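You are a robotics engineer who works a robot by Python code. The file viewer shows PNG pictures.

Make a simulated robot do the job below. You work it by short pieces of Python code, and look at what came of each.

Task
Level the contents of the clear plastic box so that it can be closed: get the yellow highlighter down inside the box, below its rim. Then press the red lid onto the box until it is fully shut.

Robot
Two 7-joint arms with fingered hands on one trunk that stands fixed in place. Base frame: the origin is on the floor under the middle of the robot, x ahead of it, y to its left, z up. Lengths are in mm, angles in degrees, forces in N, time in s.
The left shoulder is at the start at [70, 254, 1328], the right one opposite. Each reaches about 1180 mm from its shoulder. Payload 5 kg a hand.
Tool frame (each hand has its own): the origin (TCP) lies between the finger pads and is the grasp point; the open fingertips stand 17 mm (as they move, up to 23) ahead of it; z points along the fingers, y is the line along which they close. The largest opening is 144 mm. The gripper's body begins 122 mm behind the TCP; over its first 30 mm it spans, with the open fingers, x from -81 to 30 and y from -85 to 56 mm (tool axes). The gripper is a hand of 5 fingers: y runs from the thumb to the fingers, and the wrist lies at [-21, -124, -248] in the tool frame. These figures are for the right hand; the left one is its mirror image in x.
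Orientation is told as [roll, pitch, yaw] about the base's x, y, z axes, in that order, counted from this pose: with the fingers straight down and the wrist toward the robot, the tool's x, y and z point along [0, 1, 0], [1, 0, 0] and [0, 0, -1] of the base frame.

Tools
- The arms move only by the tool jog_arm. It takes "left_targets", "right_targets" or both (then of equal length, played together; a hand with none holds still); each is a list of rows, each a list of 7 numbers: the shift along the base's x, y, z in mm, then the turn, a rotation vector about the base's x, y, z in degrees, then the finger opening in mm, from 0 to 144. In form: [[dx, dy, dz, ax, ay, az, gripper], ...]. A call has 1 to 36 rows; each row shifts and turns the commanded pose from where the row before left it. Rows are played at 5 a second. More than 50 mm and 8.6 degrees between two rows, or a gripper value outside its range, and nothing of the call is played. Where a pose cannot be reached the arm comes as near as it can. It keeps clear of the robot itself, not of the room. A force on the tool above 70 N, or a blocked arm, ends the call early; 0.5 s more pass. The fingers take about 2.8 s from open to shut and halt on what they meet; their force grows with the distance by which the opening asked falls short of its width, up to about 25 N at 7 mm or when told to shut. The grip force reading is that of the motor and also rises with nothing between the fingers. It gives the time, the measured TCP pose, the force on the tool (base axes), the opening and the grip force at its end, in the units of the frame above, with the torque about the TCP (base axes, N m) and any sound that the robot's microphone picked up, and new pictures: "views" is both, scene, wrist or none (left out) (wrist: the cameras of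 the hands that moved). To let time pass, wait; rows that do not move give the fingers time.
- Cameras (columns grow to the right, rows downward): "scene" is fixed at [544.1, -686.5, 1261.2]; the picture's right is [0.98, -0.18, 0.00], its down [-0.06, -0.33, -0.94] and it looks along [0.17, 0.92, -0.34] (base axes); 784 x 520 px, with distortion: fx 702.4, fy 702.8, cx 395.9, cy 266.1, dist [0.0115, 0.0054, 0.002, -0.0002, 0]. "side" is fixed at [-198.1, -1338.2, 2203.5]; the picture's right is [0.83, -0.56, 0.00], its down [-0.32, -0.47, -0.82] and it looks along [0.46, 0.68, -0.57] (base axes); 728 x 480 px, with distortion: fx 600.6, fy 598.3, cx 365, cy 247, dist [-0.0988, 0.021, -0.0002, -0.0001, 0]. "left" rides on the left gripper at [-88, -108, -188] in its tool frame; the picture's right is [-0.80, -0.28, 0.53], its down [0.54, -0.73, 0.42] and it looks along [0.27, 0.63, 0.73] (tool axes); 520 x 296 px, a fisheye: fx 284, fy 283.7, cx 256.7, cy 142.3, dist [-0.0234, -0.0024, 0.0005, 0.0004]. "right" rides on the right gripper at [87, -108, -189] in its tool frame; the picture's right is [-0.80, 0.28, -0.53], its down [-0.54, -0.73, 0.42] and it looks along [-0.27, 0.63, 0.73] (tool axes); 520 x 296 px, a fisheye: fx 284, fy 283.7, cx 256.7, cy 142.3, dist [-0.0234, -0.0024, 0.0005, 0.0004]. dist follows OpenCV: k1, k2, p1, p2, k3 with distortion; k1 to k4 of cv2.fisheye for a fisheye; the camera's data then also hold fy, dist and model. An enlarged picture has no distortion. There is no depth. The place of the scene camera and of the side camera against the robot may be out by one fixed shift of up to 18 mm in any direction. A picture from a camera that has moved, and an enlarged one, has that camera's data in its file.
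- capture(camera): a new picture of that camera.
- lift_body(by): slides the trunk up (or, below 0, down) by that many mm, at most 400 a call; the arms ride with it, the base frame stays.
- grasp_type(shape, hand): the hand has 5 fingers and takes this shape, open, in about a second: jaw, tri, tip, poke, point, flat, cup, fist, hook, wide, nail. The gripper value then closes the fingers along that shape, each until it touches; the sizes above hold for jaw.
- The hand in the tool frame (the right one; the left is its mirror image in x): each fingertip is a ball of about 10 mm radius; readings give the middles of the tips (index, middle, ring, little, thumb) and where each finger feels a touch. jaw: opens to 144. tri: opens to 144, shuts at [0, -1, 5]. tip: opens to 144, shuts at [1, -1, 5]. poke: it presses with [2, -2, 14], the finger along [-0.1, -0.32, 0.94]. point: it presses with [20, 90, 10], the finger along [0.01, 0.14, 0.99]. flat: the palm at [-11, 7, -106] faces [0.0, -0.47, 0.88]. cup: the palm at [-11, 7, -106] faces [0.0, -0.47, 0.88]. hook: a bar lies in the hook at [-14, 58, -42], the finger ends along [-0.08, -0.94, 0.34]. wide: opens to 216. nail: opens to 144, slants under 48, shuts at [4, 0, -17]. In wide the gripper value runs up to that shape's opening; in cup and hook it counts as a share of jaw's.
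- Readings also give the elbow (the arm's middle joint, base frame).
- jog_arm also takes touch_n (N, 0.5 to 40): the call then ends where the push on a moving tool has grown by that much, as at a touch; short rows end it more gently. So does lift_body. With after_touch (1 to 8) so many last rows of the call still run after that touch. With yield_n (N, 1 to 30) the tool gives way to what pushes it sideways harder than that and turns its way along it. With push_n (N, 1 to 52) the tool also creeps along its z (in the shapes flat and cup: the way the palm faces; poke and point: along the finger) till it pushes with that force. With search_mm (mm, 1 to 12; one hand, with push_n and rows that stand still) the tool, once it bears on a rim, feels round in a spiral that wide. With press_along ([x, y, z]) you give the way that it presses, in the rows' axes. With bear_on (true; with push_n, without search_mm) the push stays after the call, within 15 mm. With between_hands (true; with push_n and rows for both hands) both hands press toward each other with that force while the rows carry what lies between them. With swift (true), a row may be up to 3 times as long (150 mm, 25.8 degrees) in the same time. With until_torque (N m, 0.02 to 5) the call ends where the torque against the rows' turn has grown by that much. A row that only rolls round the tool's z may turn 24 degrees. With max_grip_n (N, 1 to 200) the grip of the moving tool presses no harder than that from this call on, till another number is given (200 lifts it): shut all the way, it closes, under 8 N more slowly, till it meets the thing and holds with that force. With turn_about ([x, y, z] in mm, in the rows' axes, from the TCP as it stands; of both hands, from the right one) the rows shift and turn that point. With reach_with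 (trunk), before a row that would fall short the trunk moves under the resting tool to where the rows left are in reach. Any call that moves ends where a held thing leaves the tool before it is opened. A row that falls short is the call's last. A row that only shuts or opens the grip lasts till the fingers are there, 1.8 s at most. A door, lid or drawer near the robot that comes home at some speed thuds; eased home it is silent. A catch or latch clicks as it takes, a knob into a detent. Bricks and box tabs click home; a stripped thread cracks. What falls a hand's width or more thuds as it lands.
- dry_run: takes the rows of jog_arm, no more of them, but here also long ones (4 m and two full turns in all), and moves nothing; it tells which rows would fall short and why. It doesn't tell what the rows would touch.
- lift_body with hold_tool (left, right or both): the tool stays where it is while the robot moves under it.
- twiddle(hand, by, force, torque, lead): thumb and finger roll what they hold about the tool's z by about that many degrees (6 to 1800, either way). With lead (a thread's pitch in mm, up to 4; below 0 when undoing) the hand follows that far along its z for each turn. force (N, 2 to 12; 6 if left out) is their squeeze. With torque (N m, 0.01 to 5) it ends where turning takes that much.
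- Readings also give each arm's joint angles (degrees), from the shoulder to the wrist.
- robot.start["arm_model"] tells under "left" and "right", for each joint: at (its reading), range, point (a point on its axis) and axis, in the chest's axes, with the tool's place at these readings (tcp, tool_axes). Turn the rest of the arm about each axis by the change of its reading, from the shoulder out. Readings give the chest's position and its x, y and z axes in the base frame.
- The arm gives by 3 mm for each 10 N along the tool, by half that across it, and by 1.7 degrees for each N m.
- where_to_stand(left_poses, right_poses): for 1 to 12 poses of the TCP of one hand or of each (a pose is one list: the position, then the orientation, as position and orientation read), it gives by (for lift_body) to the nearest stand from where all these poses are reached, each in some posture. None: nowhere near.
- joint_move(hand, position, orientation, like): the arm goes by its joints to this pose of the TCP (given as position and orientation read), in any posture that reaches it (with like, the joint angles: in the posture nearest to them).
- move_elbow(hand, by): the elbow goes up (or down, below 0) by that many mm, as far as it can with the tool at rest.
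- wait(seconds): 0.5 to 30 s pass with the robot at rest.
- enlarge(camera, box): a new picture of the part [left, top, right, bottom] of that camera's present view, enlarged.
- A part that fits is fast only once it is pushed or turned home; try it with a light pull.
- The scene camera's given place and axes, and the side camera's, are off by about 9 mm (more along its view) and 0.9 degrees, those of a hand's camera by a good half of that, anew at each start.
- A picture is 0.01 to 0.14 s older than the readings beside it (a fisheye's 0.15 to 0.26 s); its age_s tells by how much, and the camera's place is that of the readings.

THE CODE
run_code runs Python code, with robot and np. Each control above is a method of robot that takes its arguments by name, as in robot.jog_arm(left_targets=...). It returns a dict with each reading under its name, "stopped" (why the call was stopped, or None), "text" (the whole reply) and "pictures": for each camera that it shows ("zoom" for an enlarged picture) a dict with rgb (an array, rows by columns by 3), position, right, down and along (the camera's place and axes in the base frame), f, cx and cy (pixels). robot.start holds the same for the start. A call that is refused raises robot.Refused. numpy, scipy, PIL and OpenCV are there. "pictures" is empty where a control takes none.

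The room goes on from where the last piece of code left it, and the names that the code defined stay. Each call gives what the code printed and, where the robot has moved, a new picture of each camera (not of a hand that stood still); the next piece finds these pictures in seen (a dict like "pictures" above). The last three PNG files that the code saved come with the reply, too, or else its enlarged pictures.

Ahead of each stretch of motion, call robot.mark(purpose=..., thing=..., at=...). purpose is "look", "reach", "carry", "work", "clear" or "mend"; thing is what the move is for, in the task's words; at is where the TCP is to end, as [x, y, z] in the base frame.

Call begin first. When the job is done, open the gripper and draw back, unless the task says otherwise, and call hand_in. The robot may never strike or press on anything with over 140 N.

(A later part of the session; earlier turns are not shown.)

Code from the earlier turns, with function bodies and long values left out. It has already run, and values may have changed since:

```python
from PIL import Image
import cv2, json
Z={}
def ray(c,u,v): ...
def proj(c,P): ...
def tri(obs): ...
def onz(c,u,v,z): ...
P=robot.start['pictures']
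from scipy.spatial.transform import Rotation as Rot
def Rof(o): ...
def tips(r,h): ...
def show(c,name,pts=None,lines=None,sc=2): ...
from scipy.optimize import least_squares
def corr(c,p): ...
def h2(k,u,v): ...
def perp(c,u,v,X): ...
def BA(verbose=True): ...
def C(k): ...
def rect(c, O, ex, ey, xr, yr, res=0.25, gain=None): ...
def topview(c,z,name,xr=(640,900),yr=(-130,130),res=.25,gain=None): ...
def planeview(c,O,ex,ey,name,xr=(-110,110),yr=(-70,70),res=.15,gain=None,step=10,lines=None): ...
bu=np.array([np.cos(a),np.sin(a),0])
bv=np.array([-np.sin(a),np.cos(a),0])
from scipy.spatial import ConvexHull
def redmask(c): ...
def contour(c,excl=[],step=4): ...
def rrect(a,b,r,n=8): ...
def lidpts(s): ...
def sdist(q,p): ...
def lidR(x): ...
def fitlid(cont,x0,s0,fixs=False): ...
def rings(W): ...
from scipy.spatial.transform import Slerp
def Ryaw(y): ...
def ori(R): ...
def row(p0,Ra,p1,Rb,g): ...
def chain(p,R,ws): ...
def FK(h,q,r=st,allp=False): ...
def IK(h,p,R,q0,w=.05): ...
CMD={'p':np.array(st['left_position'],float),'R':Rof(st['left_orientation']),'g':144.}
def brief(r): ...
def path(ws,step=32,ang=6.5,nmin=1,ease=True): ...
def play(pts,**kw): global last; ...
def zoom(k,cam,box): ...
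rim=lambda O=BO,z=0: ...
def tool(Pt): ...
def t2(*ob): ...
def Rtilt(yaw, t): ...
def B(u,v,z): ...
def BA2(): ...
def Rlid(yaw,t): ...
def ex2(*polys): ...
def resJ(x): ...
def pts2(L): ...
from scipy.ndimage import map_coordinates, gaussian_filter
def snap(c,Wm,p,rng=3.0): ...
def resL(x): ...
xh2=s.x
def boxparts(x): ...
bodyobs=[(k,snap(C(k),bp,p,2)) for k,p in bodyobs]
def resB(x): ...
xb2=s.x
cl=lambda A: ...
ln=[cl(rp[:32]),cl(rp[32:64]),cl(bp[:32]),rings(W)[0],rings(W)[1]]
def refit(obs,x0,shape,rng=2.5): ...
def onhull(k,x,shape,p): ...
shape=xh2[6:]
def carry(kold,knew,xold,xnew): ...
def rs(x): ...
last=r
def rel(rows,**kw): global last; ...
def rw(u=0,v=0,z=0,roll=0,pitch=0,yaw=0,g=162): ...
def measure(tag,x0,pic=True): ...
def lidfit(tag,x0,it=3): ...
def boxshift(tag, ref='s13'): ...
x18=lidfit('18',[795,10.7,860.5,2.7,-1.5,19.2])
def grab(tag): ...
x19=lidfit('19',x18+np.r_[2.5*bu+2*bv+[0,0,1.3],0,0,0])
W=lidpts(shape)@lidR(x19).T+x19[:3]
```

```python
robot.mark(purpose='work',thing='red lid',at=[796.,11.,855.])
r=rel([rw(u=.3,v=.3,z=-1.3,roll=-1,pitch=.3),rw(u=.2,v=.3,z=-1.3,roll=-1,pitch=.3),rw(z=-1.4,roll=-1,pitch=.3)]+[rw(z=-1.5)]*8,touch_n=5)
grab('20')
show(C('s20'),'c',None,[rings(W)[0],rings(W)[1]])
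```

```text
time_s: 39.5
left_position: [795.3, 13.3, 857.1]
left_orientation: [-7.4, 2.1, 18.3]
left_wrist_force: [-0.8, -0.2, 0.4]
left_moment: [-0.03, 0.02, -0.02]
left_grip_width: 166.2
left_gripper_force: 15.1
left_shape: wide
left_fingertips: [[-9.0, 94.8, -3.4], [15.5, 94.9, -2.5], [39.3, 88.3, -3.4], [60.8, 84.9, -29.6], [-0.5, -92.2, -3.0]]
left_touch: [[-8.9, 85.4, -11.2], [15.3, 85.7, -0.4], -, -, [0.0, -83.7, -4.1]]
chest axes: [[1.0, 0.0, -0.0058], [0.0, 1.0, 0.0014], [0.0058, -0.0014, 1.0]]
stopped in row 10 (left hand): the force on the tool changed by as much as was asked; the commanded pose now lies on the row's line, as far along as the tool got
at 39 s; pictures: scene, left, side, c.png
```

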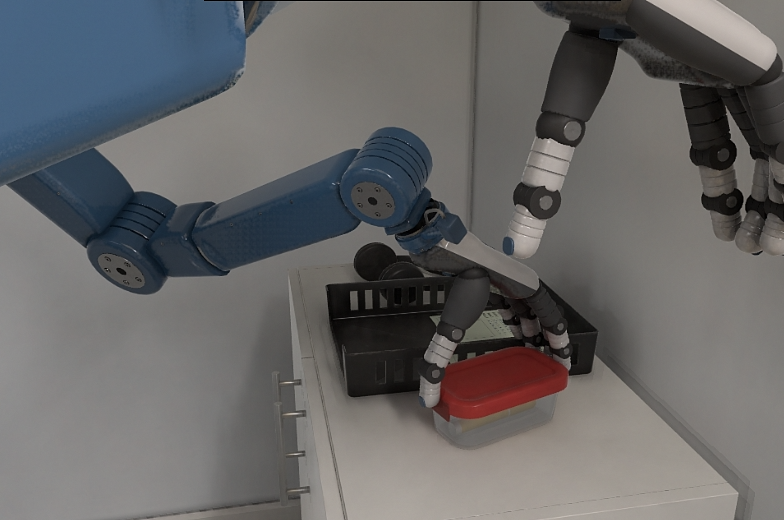

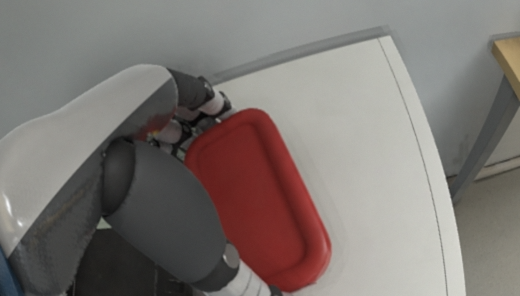

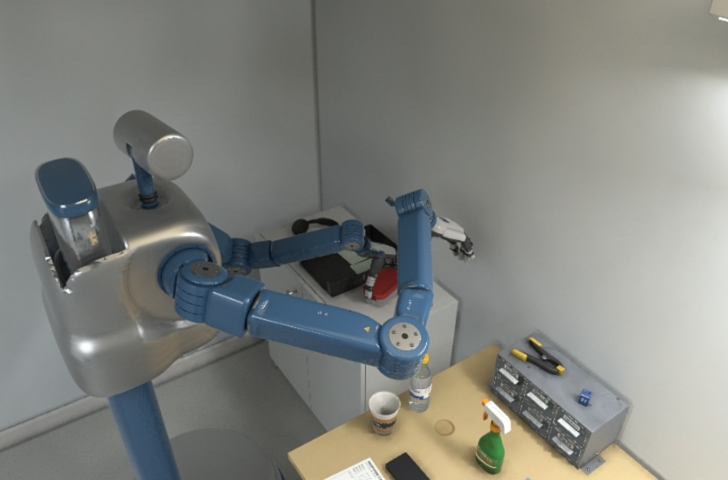

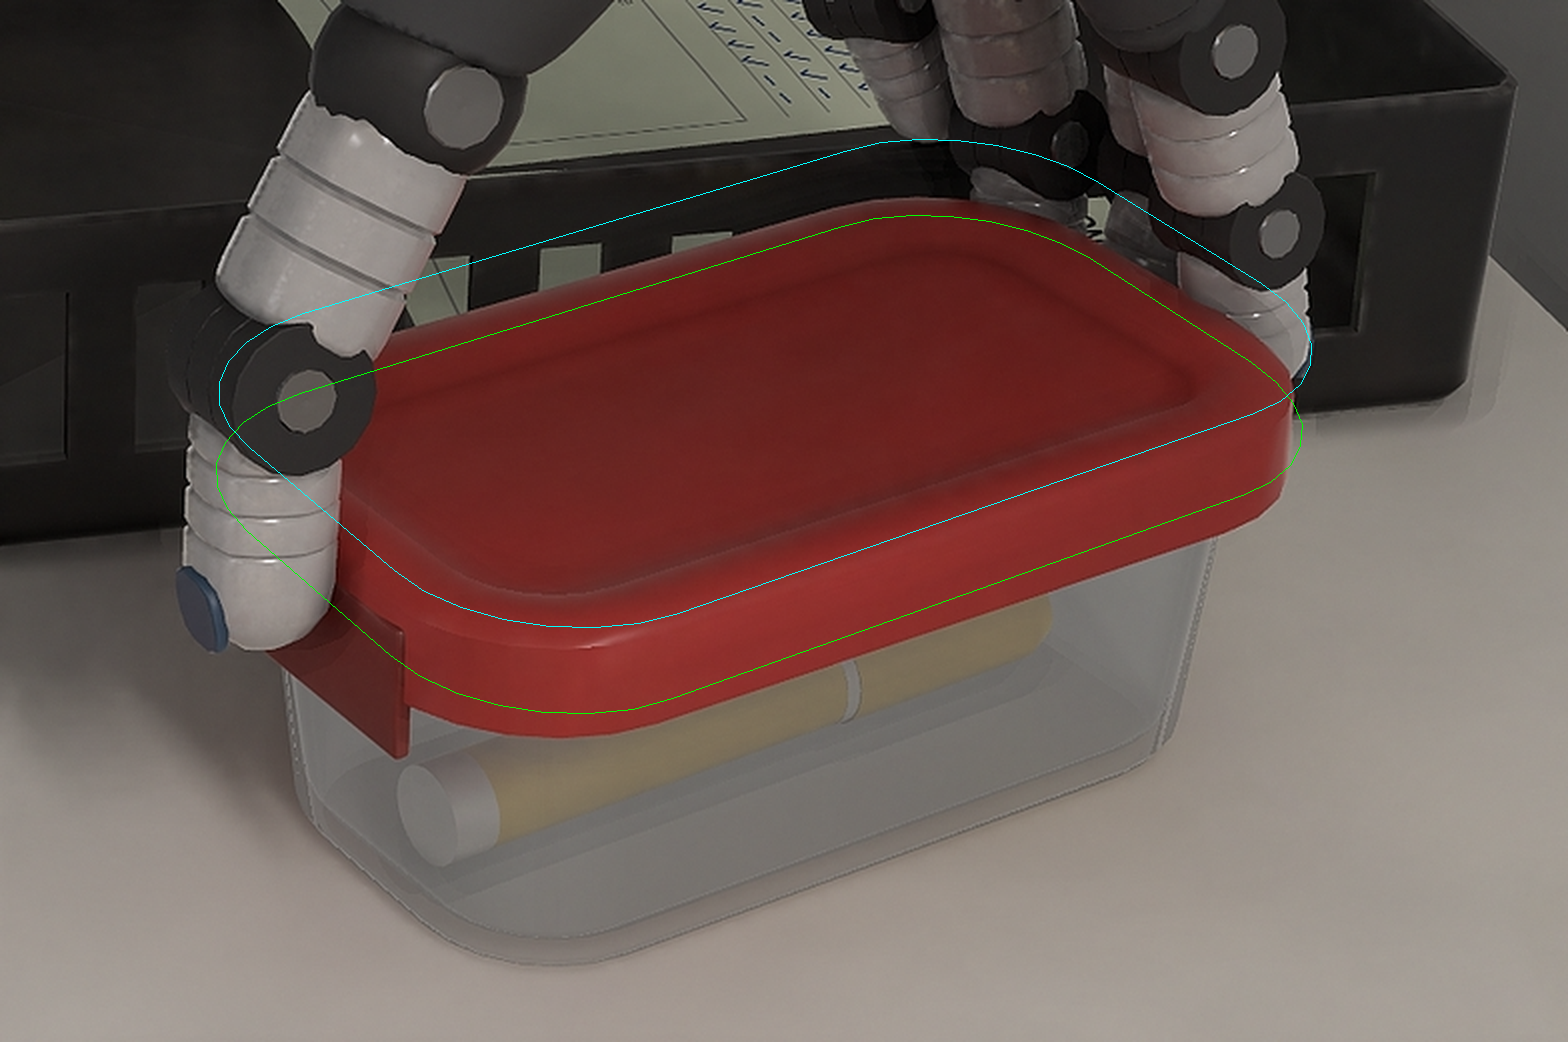

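```python
y20=boxshift('20')
x20=lidfit('20',np.r_[xb2[:2]+y20[:2],853.5,.5,0,19.5],4)
W=lidpts(shape)@lidR(x20).T+x20[:3]
show(C('s20'),'c',None,[rings(W)[0],rings(W)[1]]);show(C('d20'),'a',None,[rings(W)[0],rings(W)[1]])
```

```text
box shift u 2.16 v 2.22 yaw 0.09 [-4.5, -5.25, -5.75, -5.75, -5.5, -5.0, -4.5, -4.5, -4.25, -5.75, -2.75, -0.75]
lid [795.43, 14.51, 852.05, 0.04, 0.11, 19.41] rms 1.17 | lid - box: u 2.60 v 3.42 yaw -0.03 dz -9.57
lid [795.56, 14.6, 851.93, 0.02, 0.15, 19.47] rms 1.0 | lid - box: u 2.75 v 3.46 yaw 0.03 dz -9.70
lid [795.52, 14.57, 851.94, 0.02, 0.17, 19.46] rms 1.0 | lid - box: u 2.71 v 3.45 yaw 0.02 dz -9.68
lid [795.49, 14.54, 851.97, 0.0, 0.14, 19.44] rms 1.0 | lid - box: u 2.67 v 3.43 yaw 0.00 dz -9.65
{'++': -9.8, '--': -9.5, '+-': -9.8, '-+': -9.5}
at 39 s; pictures: c.png, a.png
```

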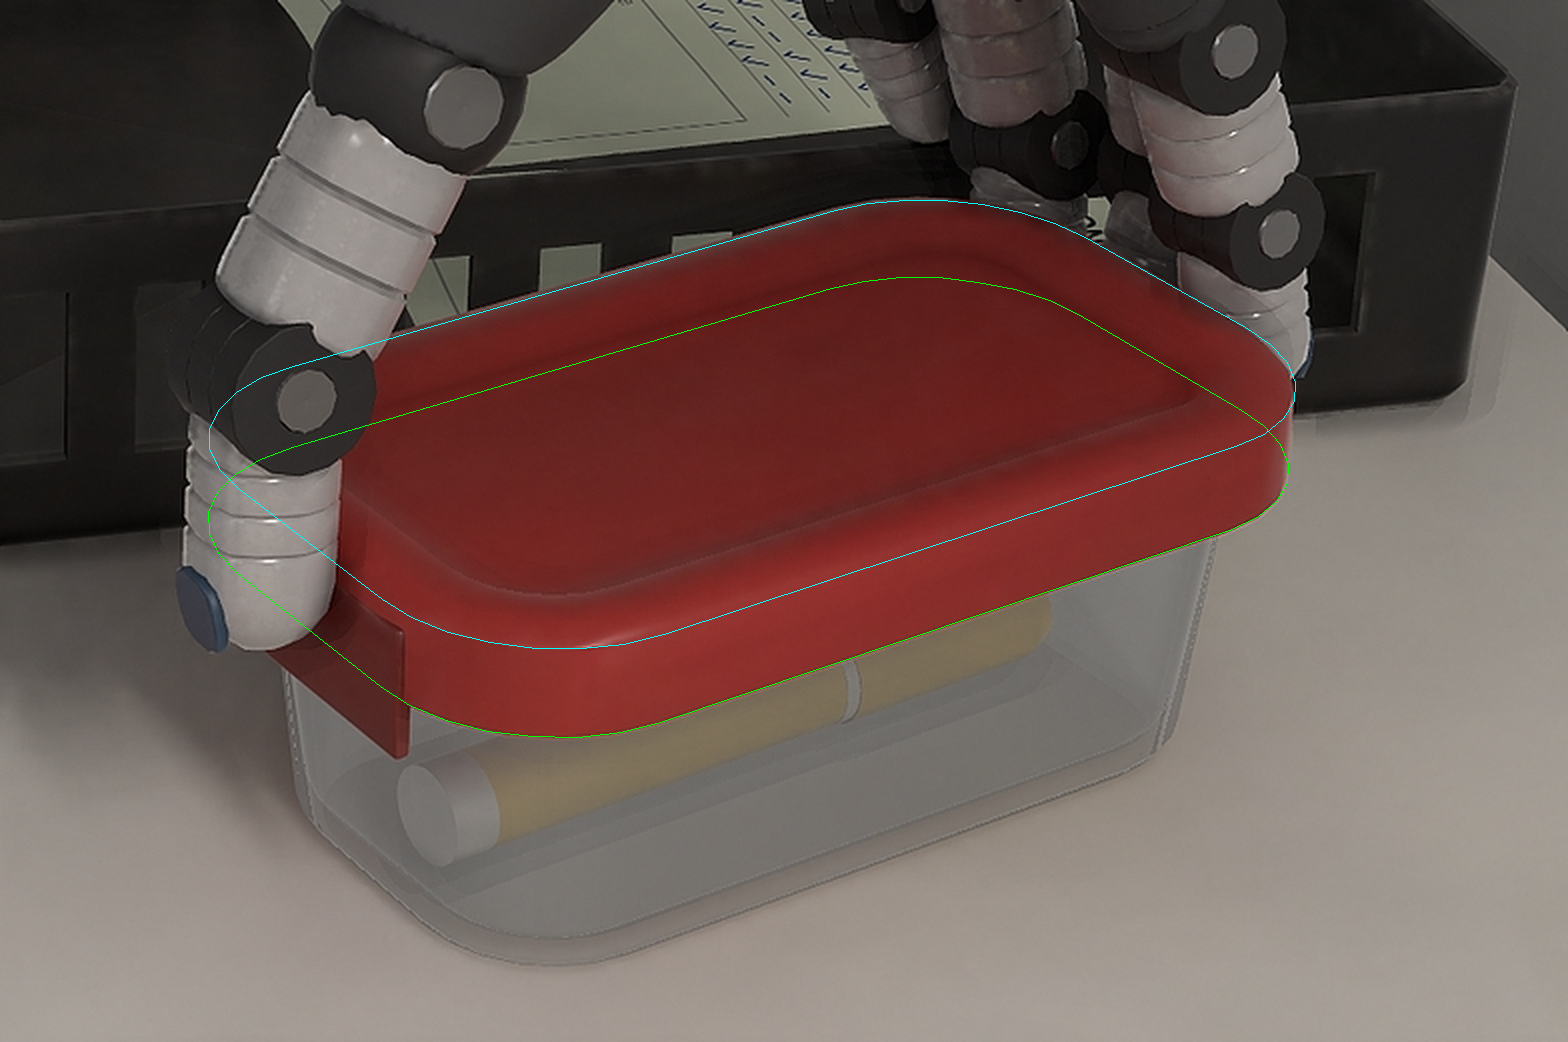

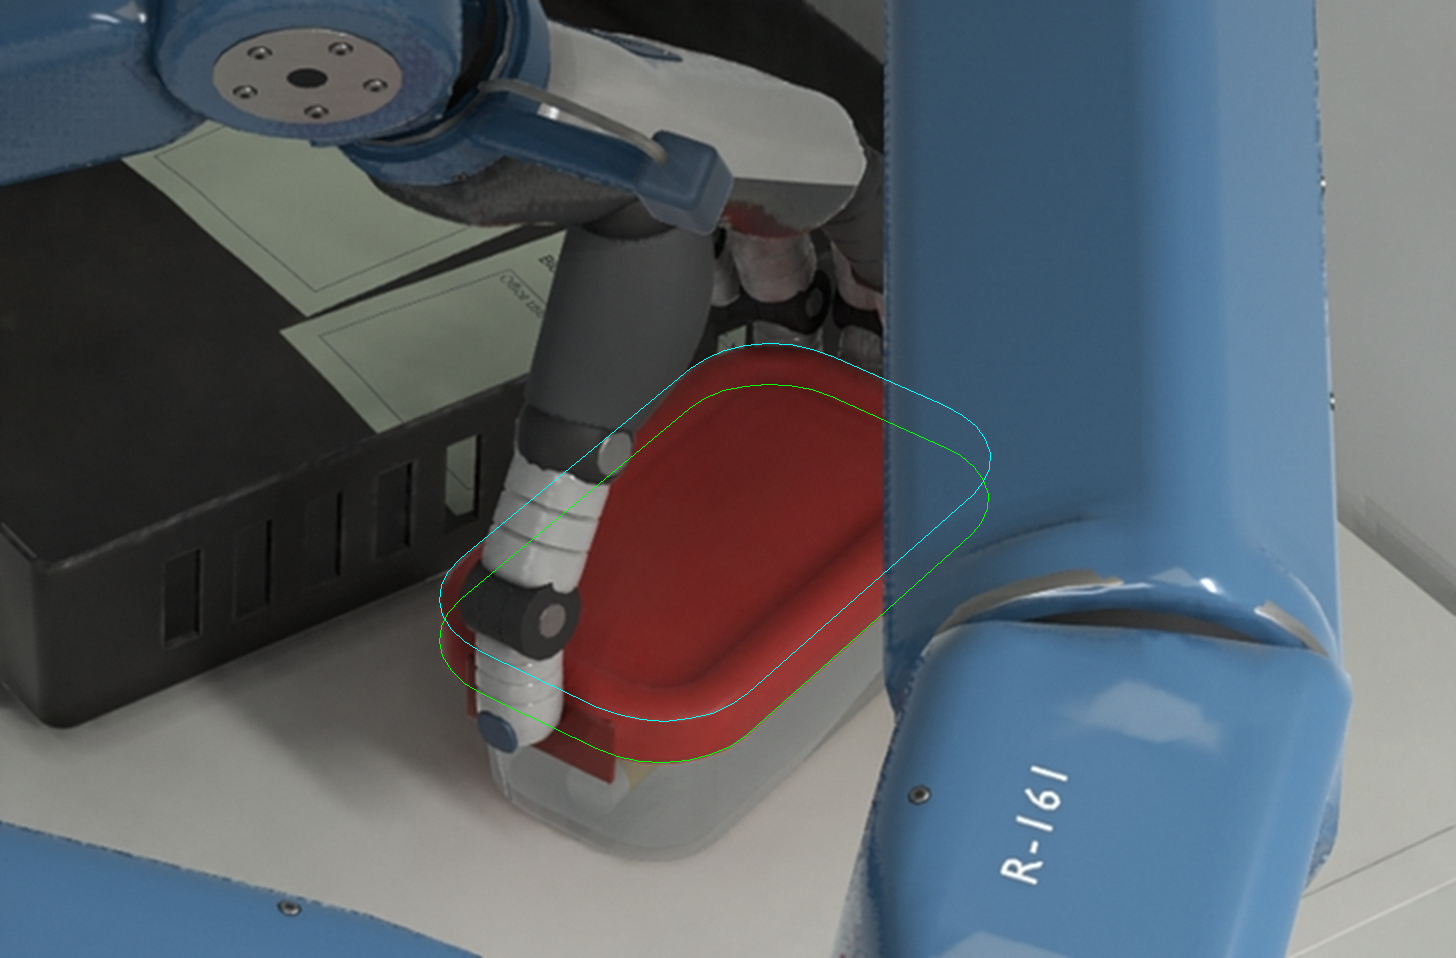

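```python
Lc=x20[:3].copy();PT=Lc-3*bv;Rp=Ryaw(19.4)
robot.mark(purpose='reach',thing='red lid',at=[float(PT[0]),float(PT[1]),882.])
p=CMD['p'].copy();R=CMD['R'].copy();sl=Slerp([0,1],Rot.from_matrix([R,Rp]))
def at(z,f): q=p+(PT-p)*f;q[2]=z;return q
pts=[(p,R,180),(at(p[2]+8,0),sl(.15).as_matrix(),180),(at(p[2]+21,.3),sl(.5).as_matrix(),180),(at(891,.8),sl(.85).as_matrix(),175),(at(894,1),Rp,150),(at(894,1),Rp,96)]
r=play(pts)
r=rel([rw(z=-3,g=96)]*2+[rw(z=-2,g=96)]*7,touch_n=3)
grab('21');show(C('s21'),'c',tips(last,'left'),[rings(W)[0],rings(W)[1]])
```

```text
6 rows
time_s: 43.5
left_position: [797.3, 9.6, 892.1]
left_orientation: [-0.3, -0.2, 19.2]
left_wrist_force: [0.3, -0.5, -0.6]
left_moment: [0.03, 0.03, -0.01]
left_grip_width: 95.9
left_gripper_force: 0.1
left_shape: wide
left_fingertips: [[-7.6, 57.2, 6.3], [15.7, 57.0, 5.7], [38.7, 58.9, 0.1], [61.2, 62.8, -18.3], [-1.0, -58.8, 4.4]]
left_joint angles: [40.4, 7.4, -44.4, 92.1, 0.4, -97.9, 59.4]
left_elbow: [389.9, 288.4, 985.8]
right_position: [794.1, -252.9, 1116.4]
right_orientation: [0.2, 0.1, 0.0]
right_wrist_force: [0.0, 0.0, 0.0]
right_moment: [-0.04, 0.0, 0.03]
right_grip_width: 143.6
right_gripper_force: 0.2
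right_shape: jaw
right_fingertips: [[8.7, 80.9, 4.6], [-15.9, 81.8, 6.1], [-39.5, 83.1, -0.6], [-61.0, 79.8, -26.1], [-0.6, -83.3, 2.8]]
right_joint angles: [74.0, 49.3, -63.4, 106.7, -125.7, 83.5, -128.6]
right_elbow: [391.0, -586.3, 1251.7]
left joints allow a turn about the tool's z of: [180.0, -40.0]
trunk travel left (down, up): [-426.0, 514.0]
chest position: [9.3, -1.8, 1326.8]
chest axes: [[1.0, 0.0, -0.0061], [0.0, 1.0, 0.0016], [0.0061, -0.0016, 1.0]]
heard: snap
time_s: 45.6
left_position: [798.5, 11.5, 880.7]
left_orientation: [-0.3, -0.3, 19.2]
left_wrist_force: [-0.6, -0.6, 0.8]
left_moment: [0.04, -0.06, 0.01]
left_grip_width: 95.8
left_gripper_force: 0.1
left_shape: wide
left_fingertips: [[-7.6, 57.2, 6.3], [16.2, 57.3, 4.6], [38.7, 58.9, 0.1], [61.0, 61.1, -18.0], [-1.0, -58.8, 4.4]]
left_touch: [-, [12.1, 58.2, 17.4], -, -, -]
chest axes: [[1.0, 0.0, -0.006], [0.0, 1.0, 0.0016], [0.006, -0.0016, 1.0]]
stopped in row 8 (left hand): the force on the tool changed by as much as was asked; the commanded pose now lies on the row's line, as far along as the tool got
at 46 s; pictures: scene, left, side, c.png
```

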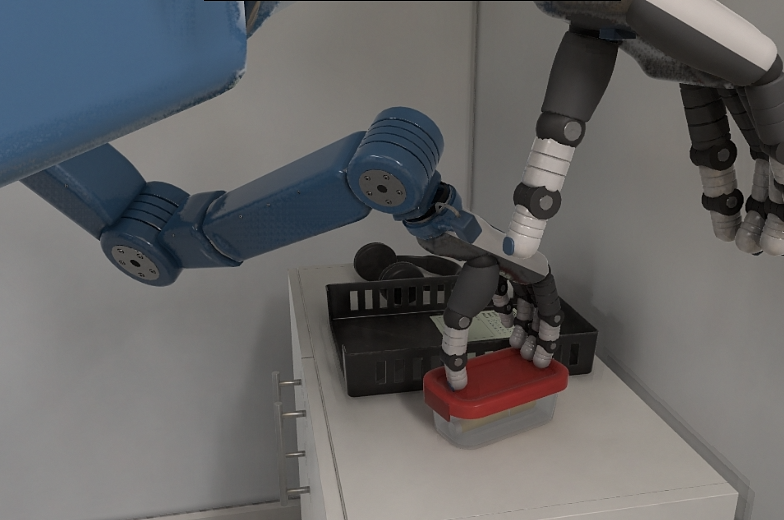

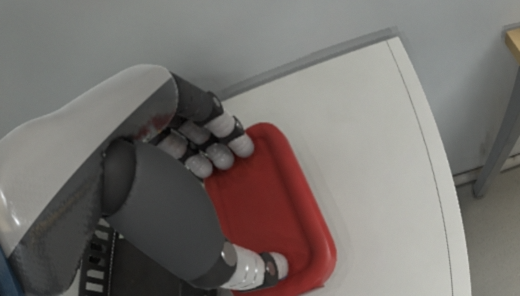

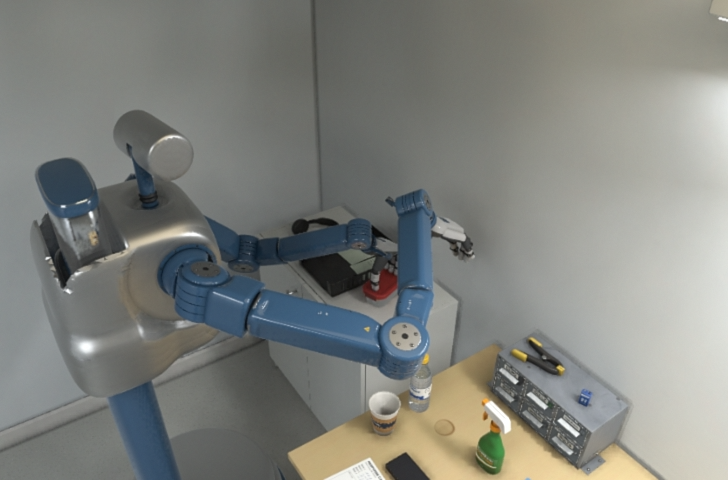

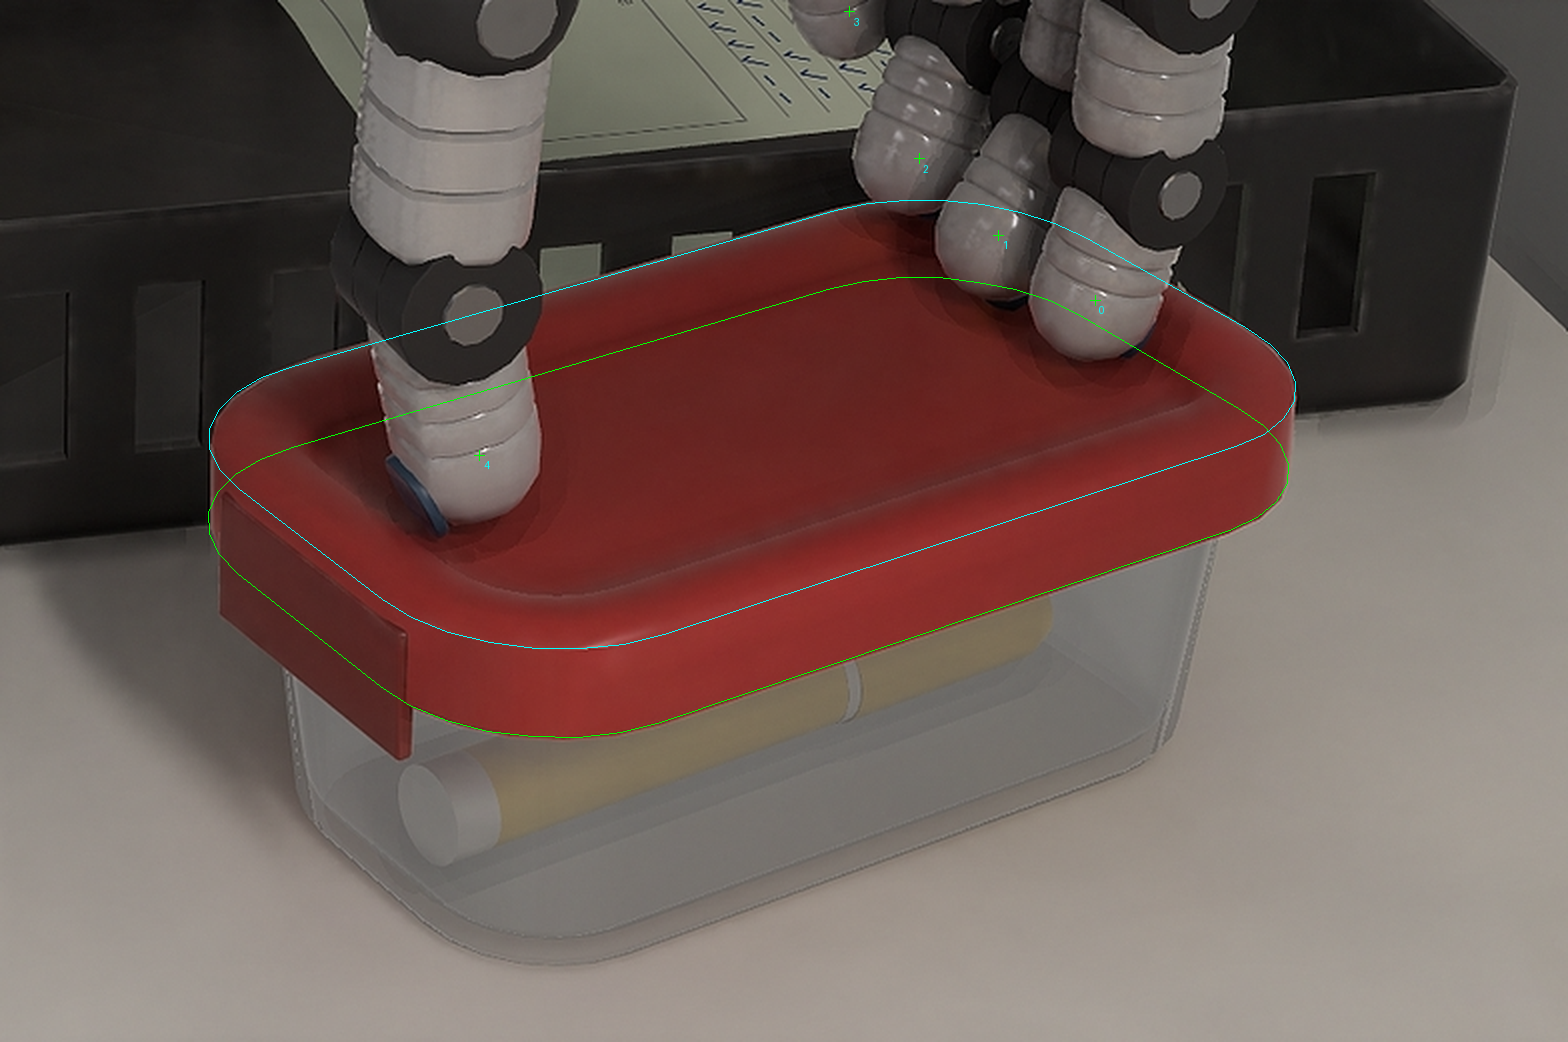

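```python
print('snap in the touch call:', 'snap' in last['text'], [k for k in last if not k.startswith(('left_','right_'))])
robot.mark(purpose='work',thing='red lid',at=[798.,11.5,877.])
r=rel([rw(g=96)]*8,push_n=30)
grab('22')
y22=boxshift('22')
W=lidpts(shape)@lidR(x20).T+x20[:3]
show(C('s22'),'c',None,[rings(W)[0],rings(W)[1]])
```

```text
snap in the touch call: False ['stopped', 'text', 'time_s', "left joints allow a turn about the tool's z of", 'trunk travel left (down, up)', 'chest position', 'chest axes', 'stopped in row 8 (left hand)', 'pictures']
time_s: 47.7
left_position: [798.1, 9.6, 879.0]
left_orientation: [-0.6, -0.2, 19.4]
left_wrist_force: [-1.7, 3.2, 28.4]
left_mean force: [-0.68, 2.85, 25.22]
left_moment: [-0.07, 0.21, 0.07]
left_grip_width: 95.8
left_gripper_force: 4.3
left_shape: wide
left_fingertips: [[-7.3, 59.2, 6.2], [15.9, 56.8, 5.2], [38.7, 58.9, 0.1], [61.0, 61.1, -18.0], [1.3, -60.5, 4.3]]
left_touch: [[-12.6, 62.7, 16.8], [14.1, 57.2, 16.4], -, -, [-3.7, -67.2, 15.9]]
chest axes: [[1.0, 0.0, -0.0033], [0.0, 1.0, 0.0012], [0.0033, -0.0012, 1.0]]
box shift u 2.31 v 1.98 yaw 0.00 [-5.25, -5.5, -6.0, -5.75, -5.5, -4.5, -4.0, -4.0, -3.5, -4.5, -3.5, 0.25]
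at 48 s; pictures: scene, side, c.png
```

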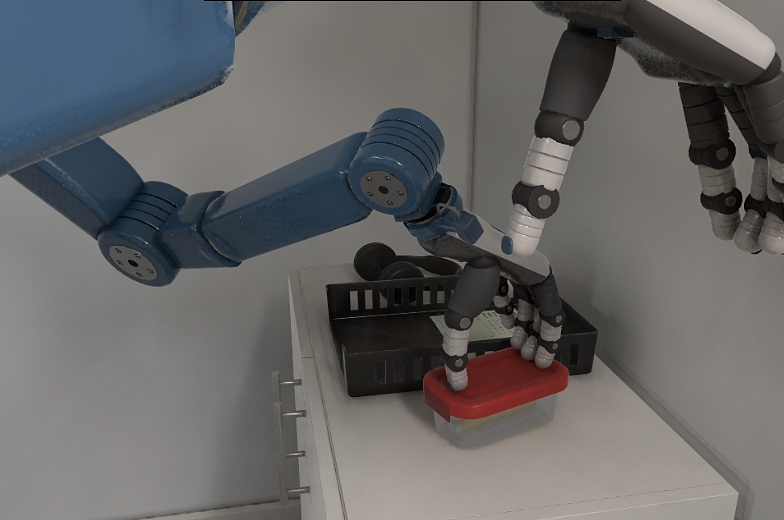

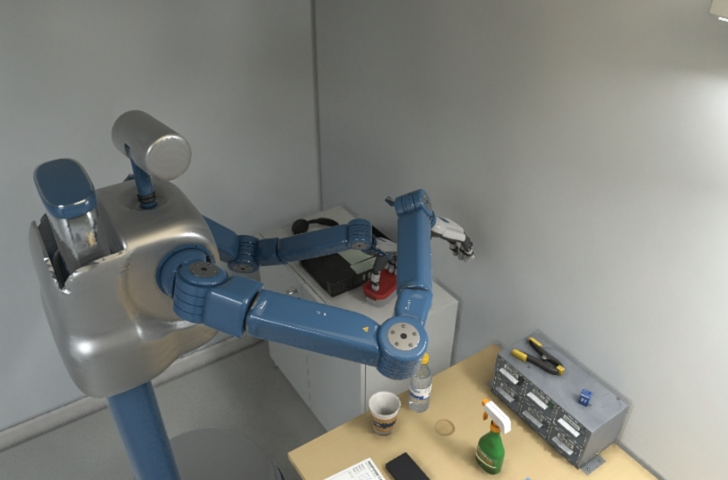

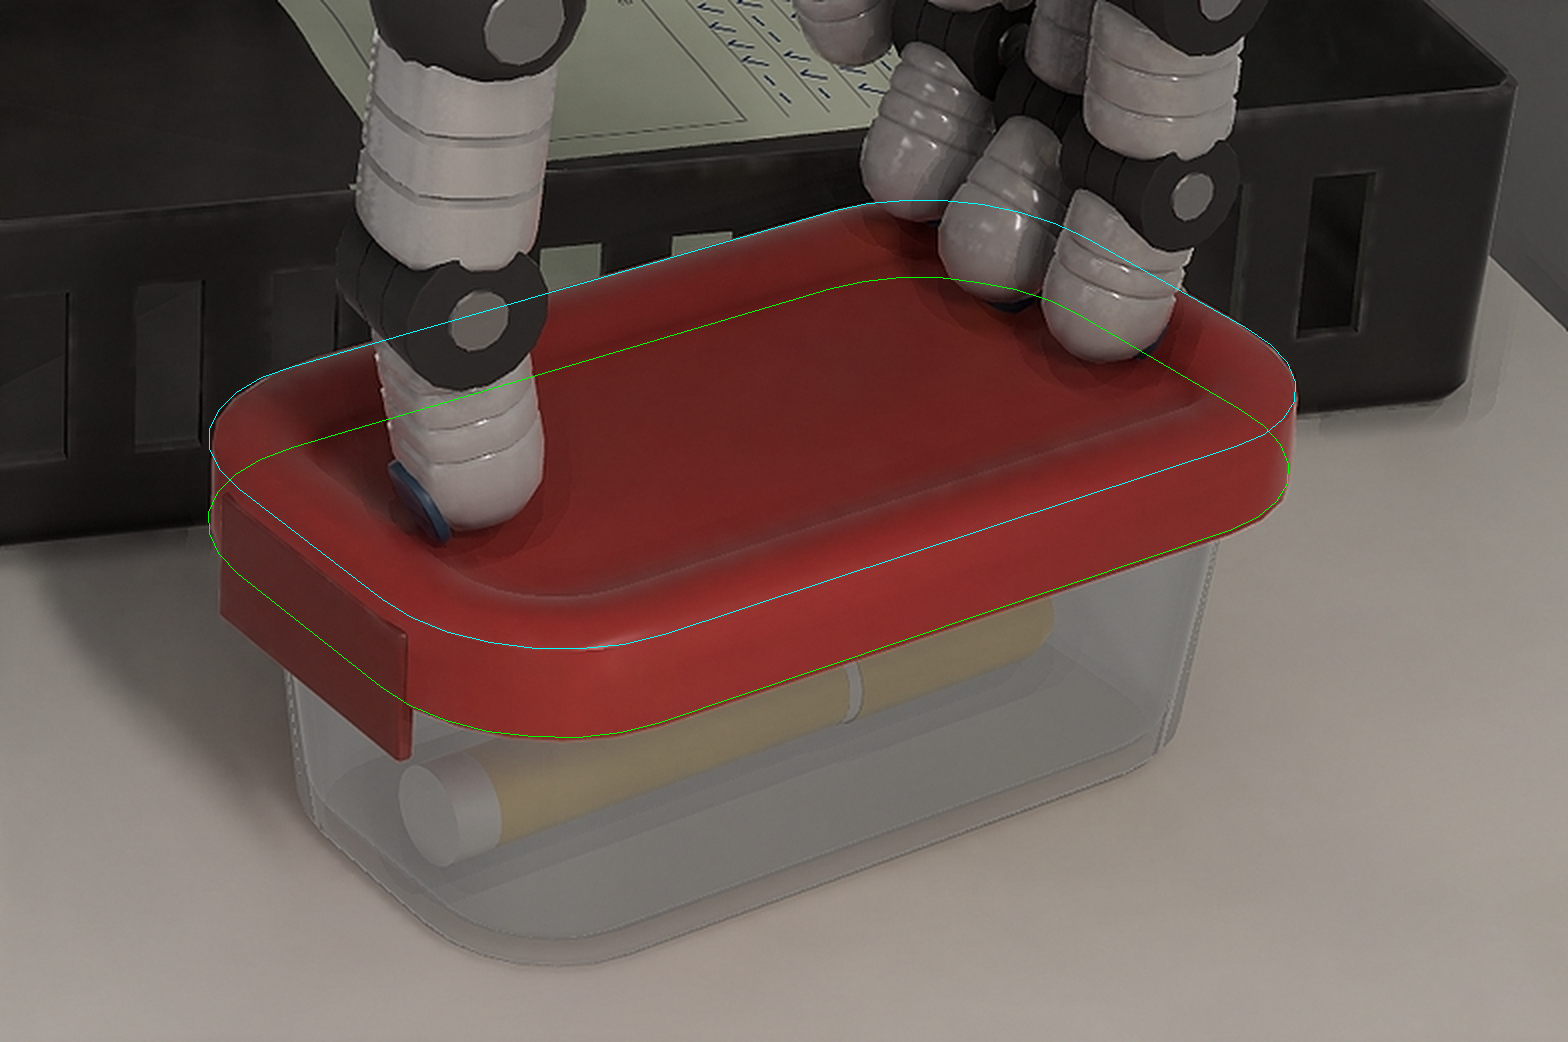

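```python
r=rel([rw(g=96)]*4,push_n=42)
grab('23')
a=Z['s22']['rgb'].astype(np.float32).mean(2);b=Z['s23']['rgb'].astype(np.float32).mean(2)
for nm,(x0_,y0_,x1_,y1_) in {'near tab':(95,290,230,390),'far corner':(590,200,665,285)}.items():
    print(nm,cv2.phaseCorrelate(a[y0_:y1_,x0_:x1_].copy(),b[y0_:y1_,x0_:x1_].copy(),cv2.createHanningWindow((x1_-x0_,y1_-y0_),cv2.CV_32F))[0],'px of 0.35 mm')
```

```text
time_s: 49.0
left_position: [799.8, 10.8, 878.6]
left_orientation: [-0.8, -0.2, 19.5]
left_wrist_force: [-1.5, 5.1, 42.5]
left_mean force: [-1.09, 4.1, 39.14]
left_moment: [-0.03, 0.33, 0.15]
left_grip_width: 94.6
left_gripper_force: 0.6
left_shape: wide
left_fingertips: [[-8.2, 57.6, 5.1], [16.2, 56.5, 3.9], [38.7, 58.9, 0.1], [61.0, 61.1, -18.0], [1.0, -61.0, 4.5]]
left_touch: [[-12.9, 62.4, 15.7], [16.3, 54.6, 16.1], -, -, [-3.8, -68.0, 16.3]]
chest axes: [[1.0, 0.0001, -0.0023], [-0.0001, 1.0, 0.0012], [0.0023, -0.0012, 1.0]]
near tab (0.4954488725290105, 0.2031408967049515) px of 0.35 mm
far corner (0.7706038783004203, 0.2334642860606948) px of 0.35 mm
at 49 s; pictures: scene, side, 113_zoom.png, 114_zoom.png, 115_zoom.png
```

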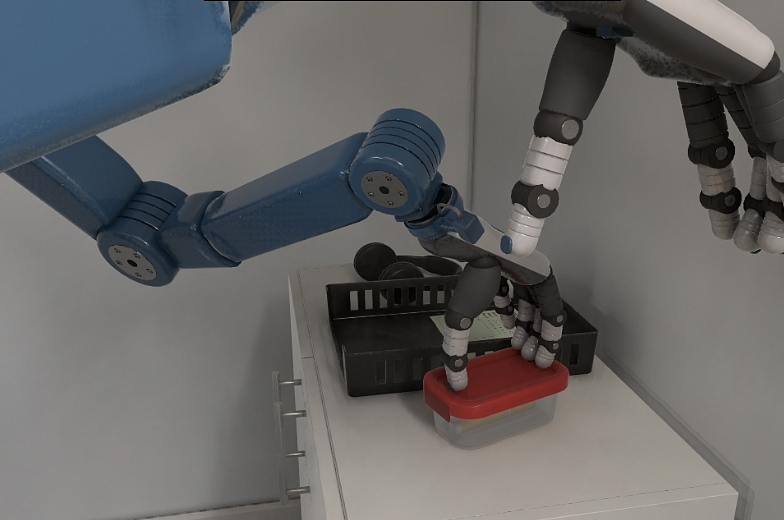

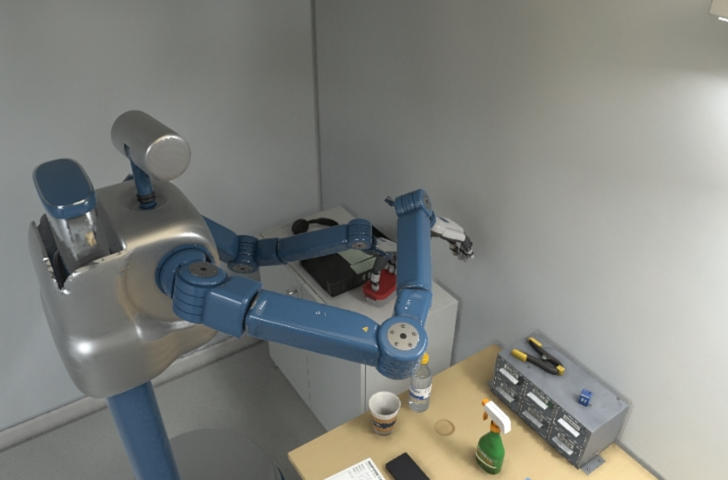

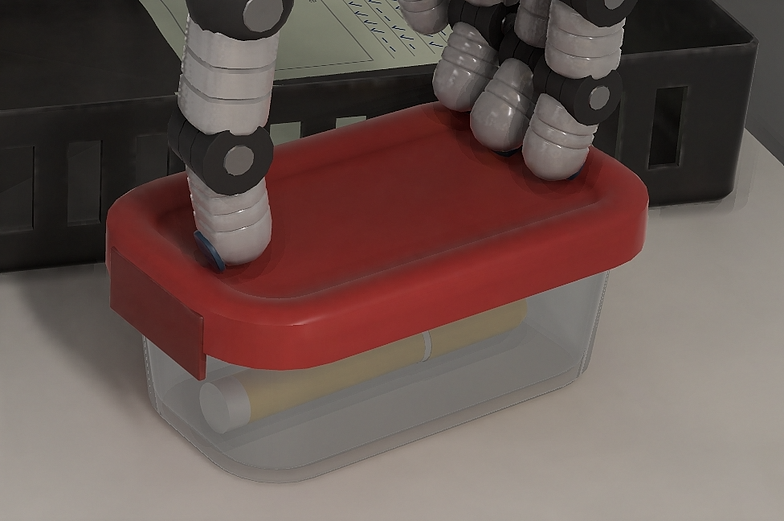

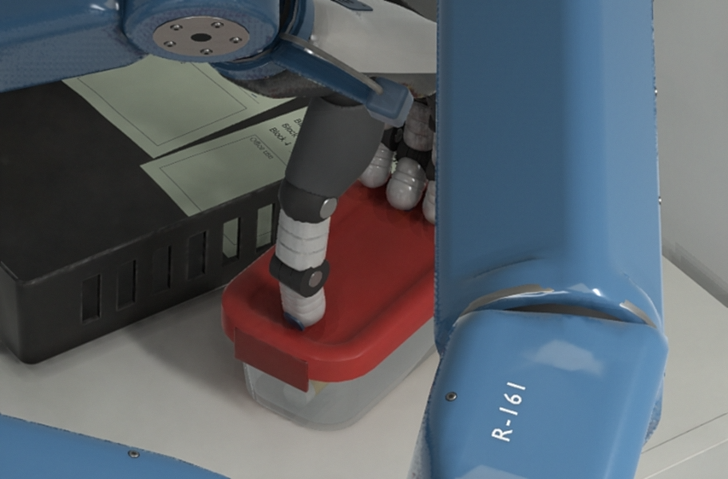

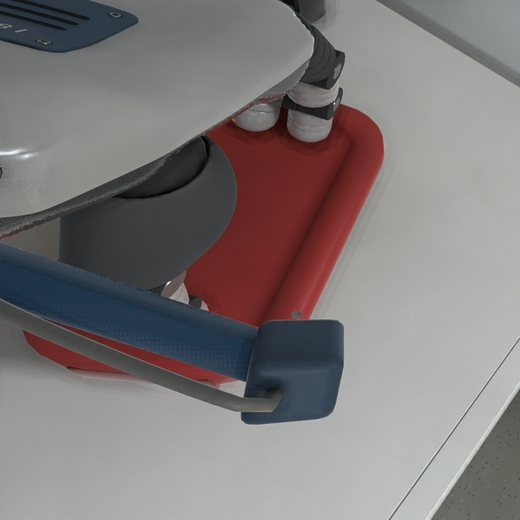

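```python
robot.mark(purpose='clear',thing='red lid',at=[765.,85.,1020.])
rows=[[0,0,8,0,0,0,96],[0,0,12,0,0,0,96],[0,0,20,0,0,0,96],[-5,8,30,0,0,0,115],[-9,18,32,0,0,0,135],[-10,22,28,0,0,0,144],[-7,17,18,0,0,0,144],[-3,8,7,0,0,0,144]]
r=rel(rows)
grab('24')
y24=boxshift('24');x24=lidfit('24',x20,2)
W=lidpts(shape)@lidR(x24).T+x24[:3]
show(C('s24'),'a')
show(zoom('l24','left',[250,130,470,296]),'b')
s_end=robot.capture(camera='scene')['pictures']['scene']['rgb']
Image.fromarray(np.vstack([P['scene']['rgb'][230:520,260:784],s_end[230:520,260:784]])).resize((1048,1160)).save('c.png')
```

```text
time_s: 51.0
left_position: [763.4, 81.9, 1011.9]
left_orientation: [-0.3, -0.2, 19.2]
left_wrist_force: [1.1, -0.2, -0.2]
left_moment: [-0.01, -0.01, 0.01]
left_grip_width: 138.7
left_gripper_force: 0.0
left_shape: wide
left_fingertips: [[-8.8, 81.2, 5.2], [15.0, 81.7, 6.2], [39.1, 81.6, 1.2], [60.2, 77.6, -25.5], [-0.9, -82.6, 3.1]]
chest axes: [[1.0, -0.0001, -0.0061], [0.0001, 1.0, 0.0012], [0.0061, -0.0012, 1.0]]
box shift u 2.51 v 1.81 yaw -0.16 [-5.75, -6.25, -6.25, -6.0, -5.5, -4.5, -3.75, -3.5, -2.75, -3.5, -4.25, 1.25]
lid [796.1, 14.13, 851.68, -0.03, 0.23, 19.48] rms 0.84 | lid - box: u 3.11 v 2.84 yaw 0.04 dz -9.95
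lid [796.19, 14.12, 851.7, -0.07, 0.17, 19.47] rms 0.74 | lid - box: u 3.19 v 2.80 yaw 0.03 dz -9.92
{'++': -10.2, '--': -9.6, '+-': -10.1, '-+': -9.7}
at 51 s; pictures: scene, left, side, a.png, b.png, c.png
```

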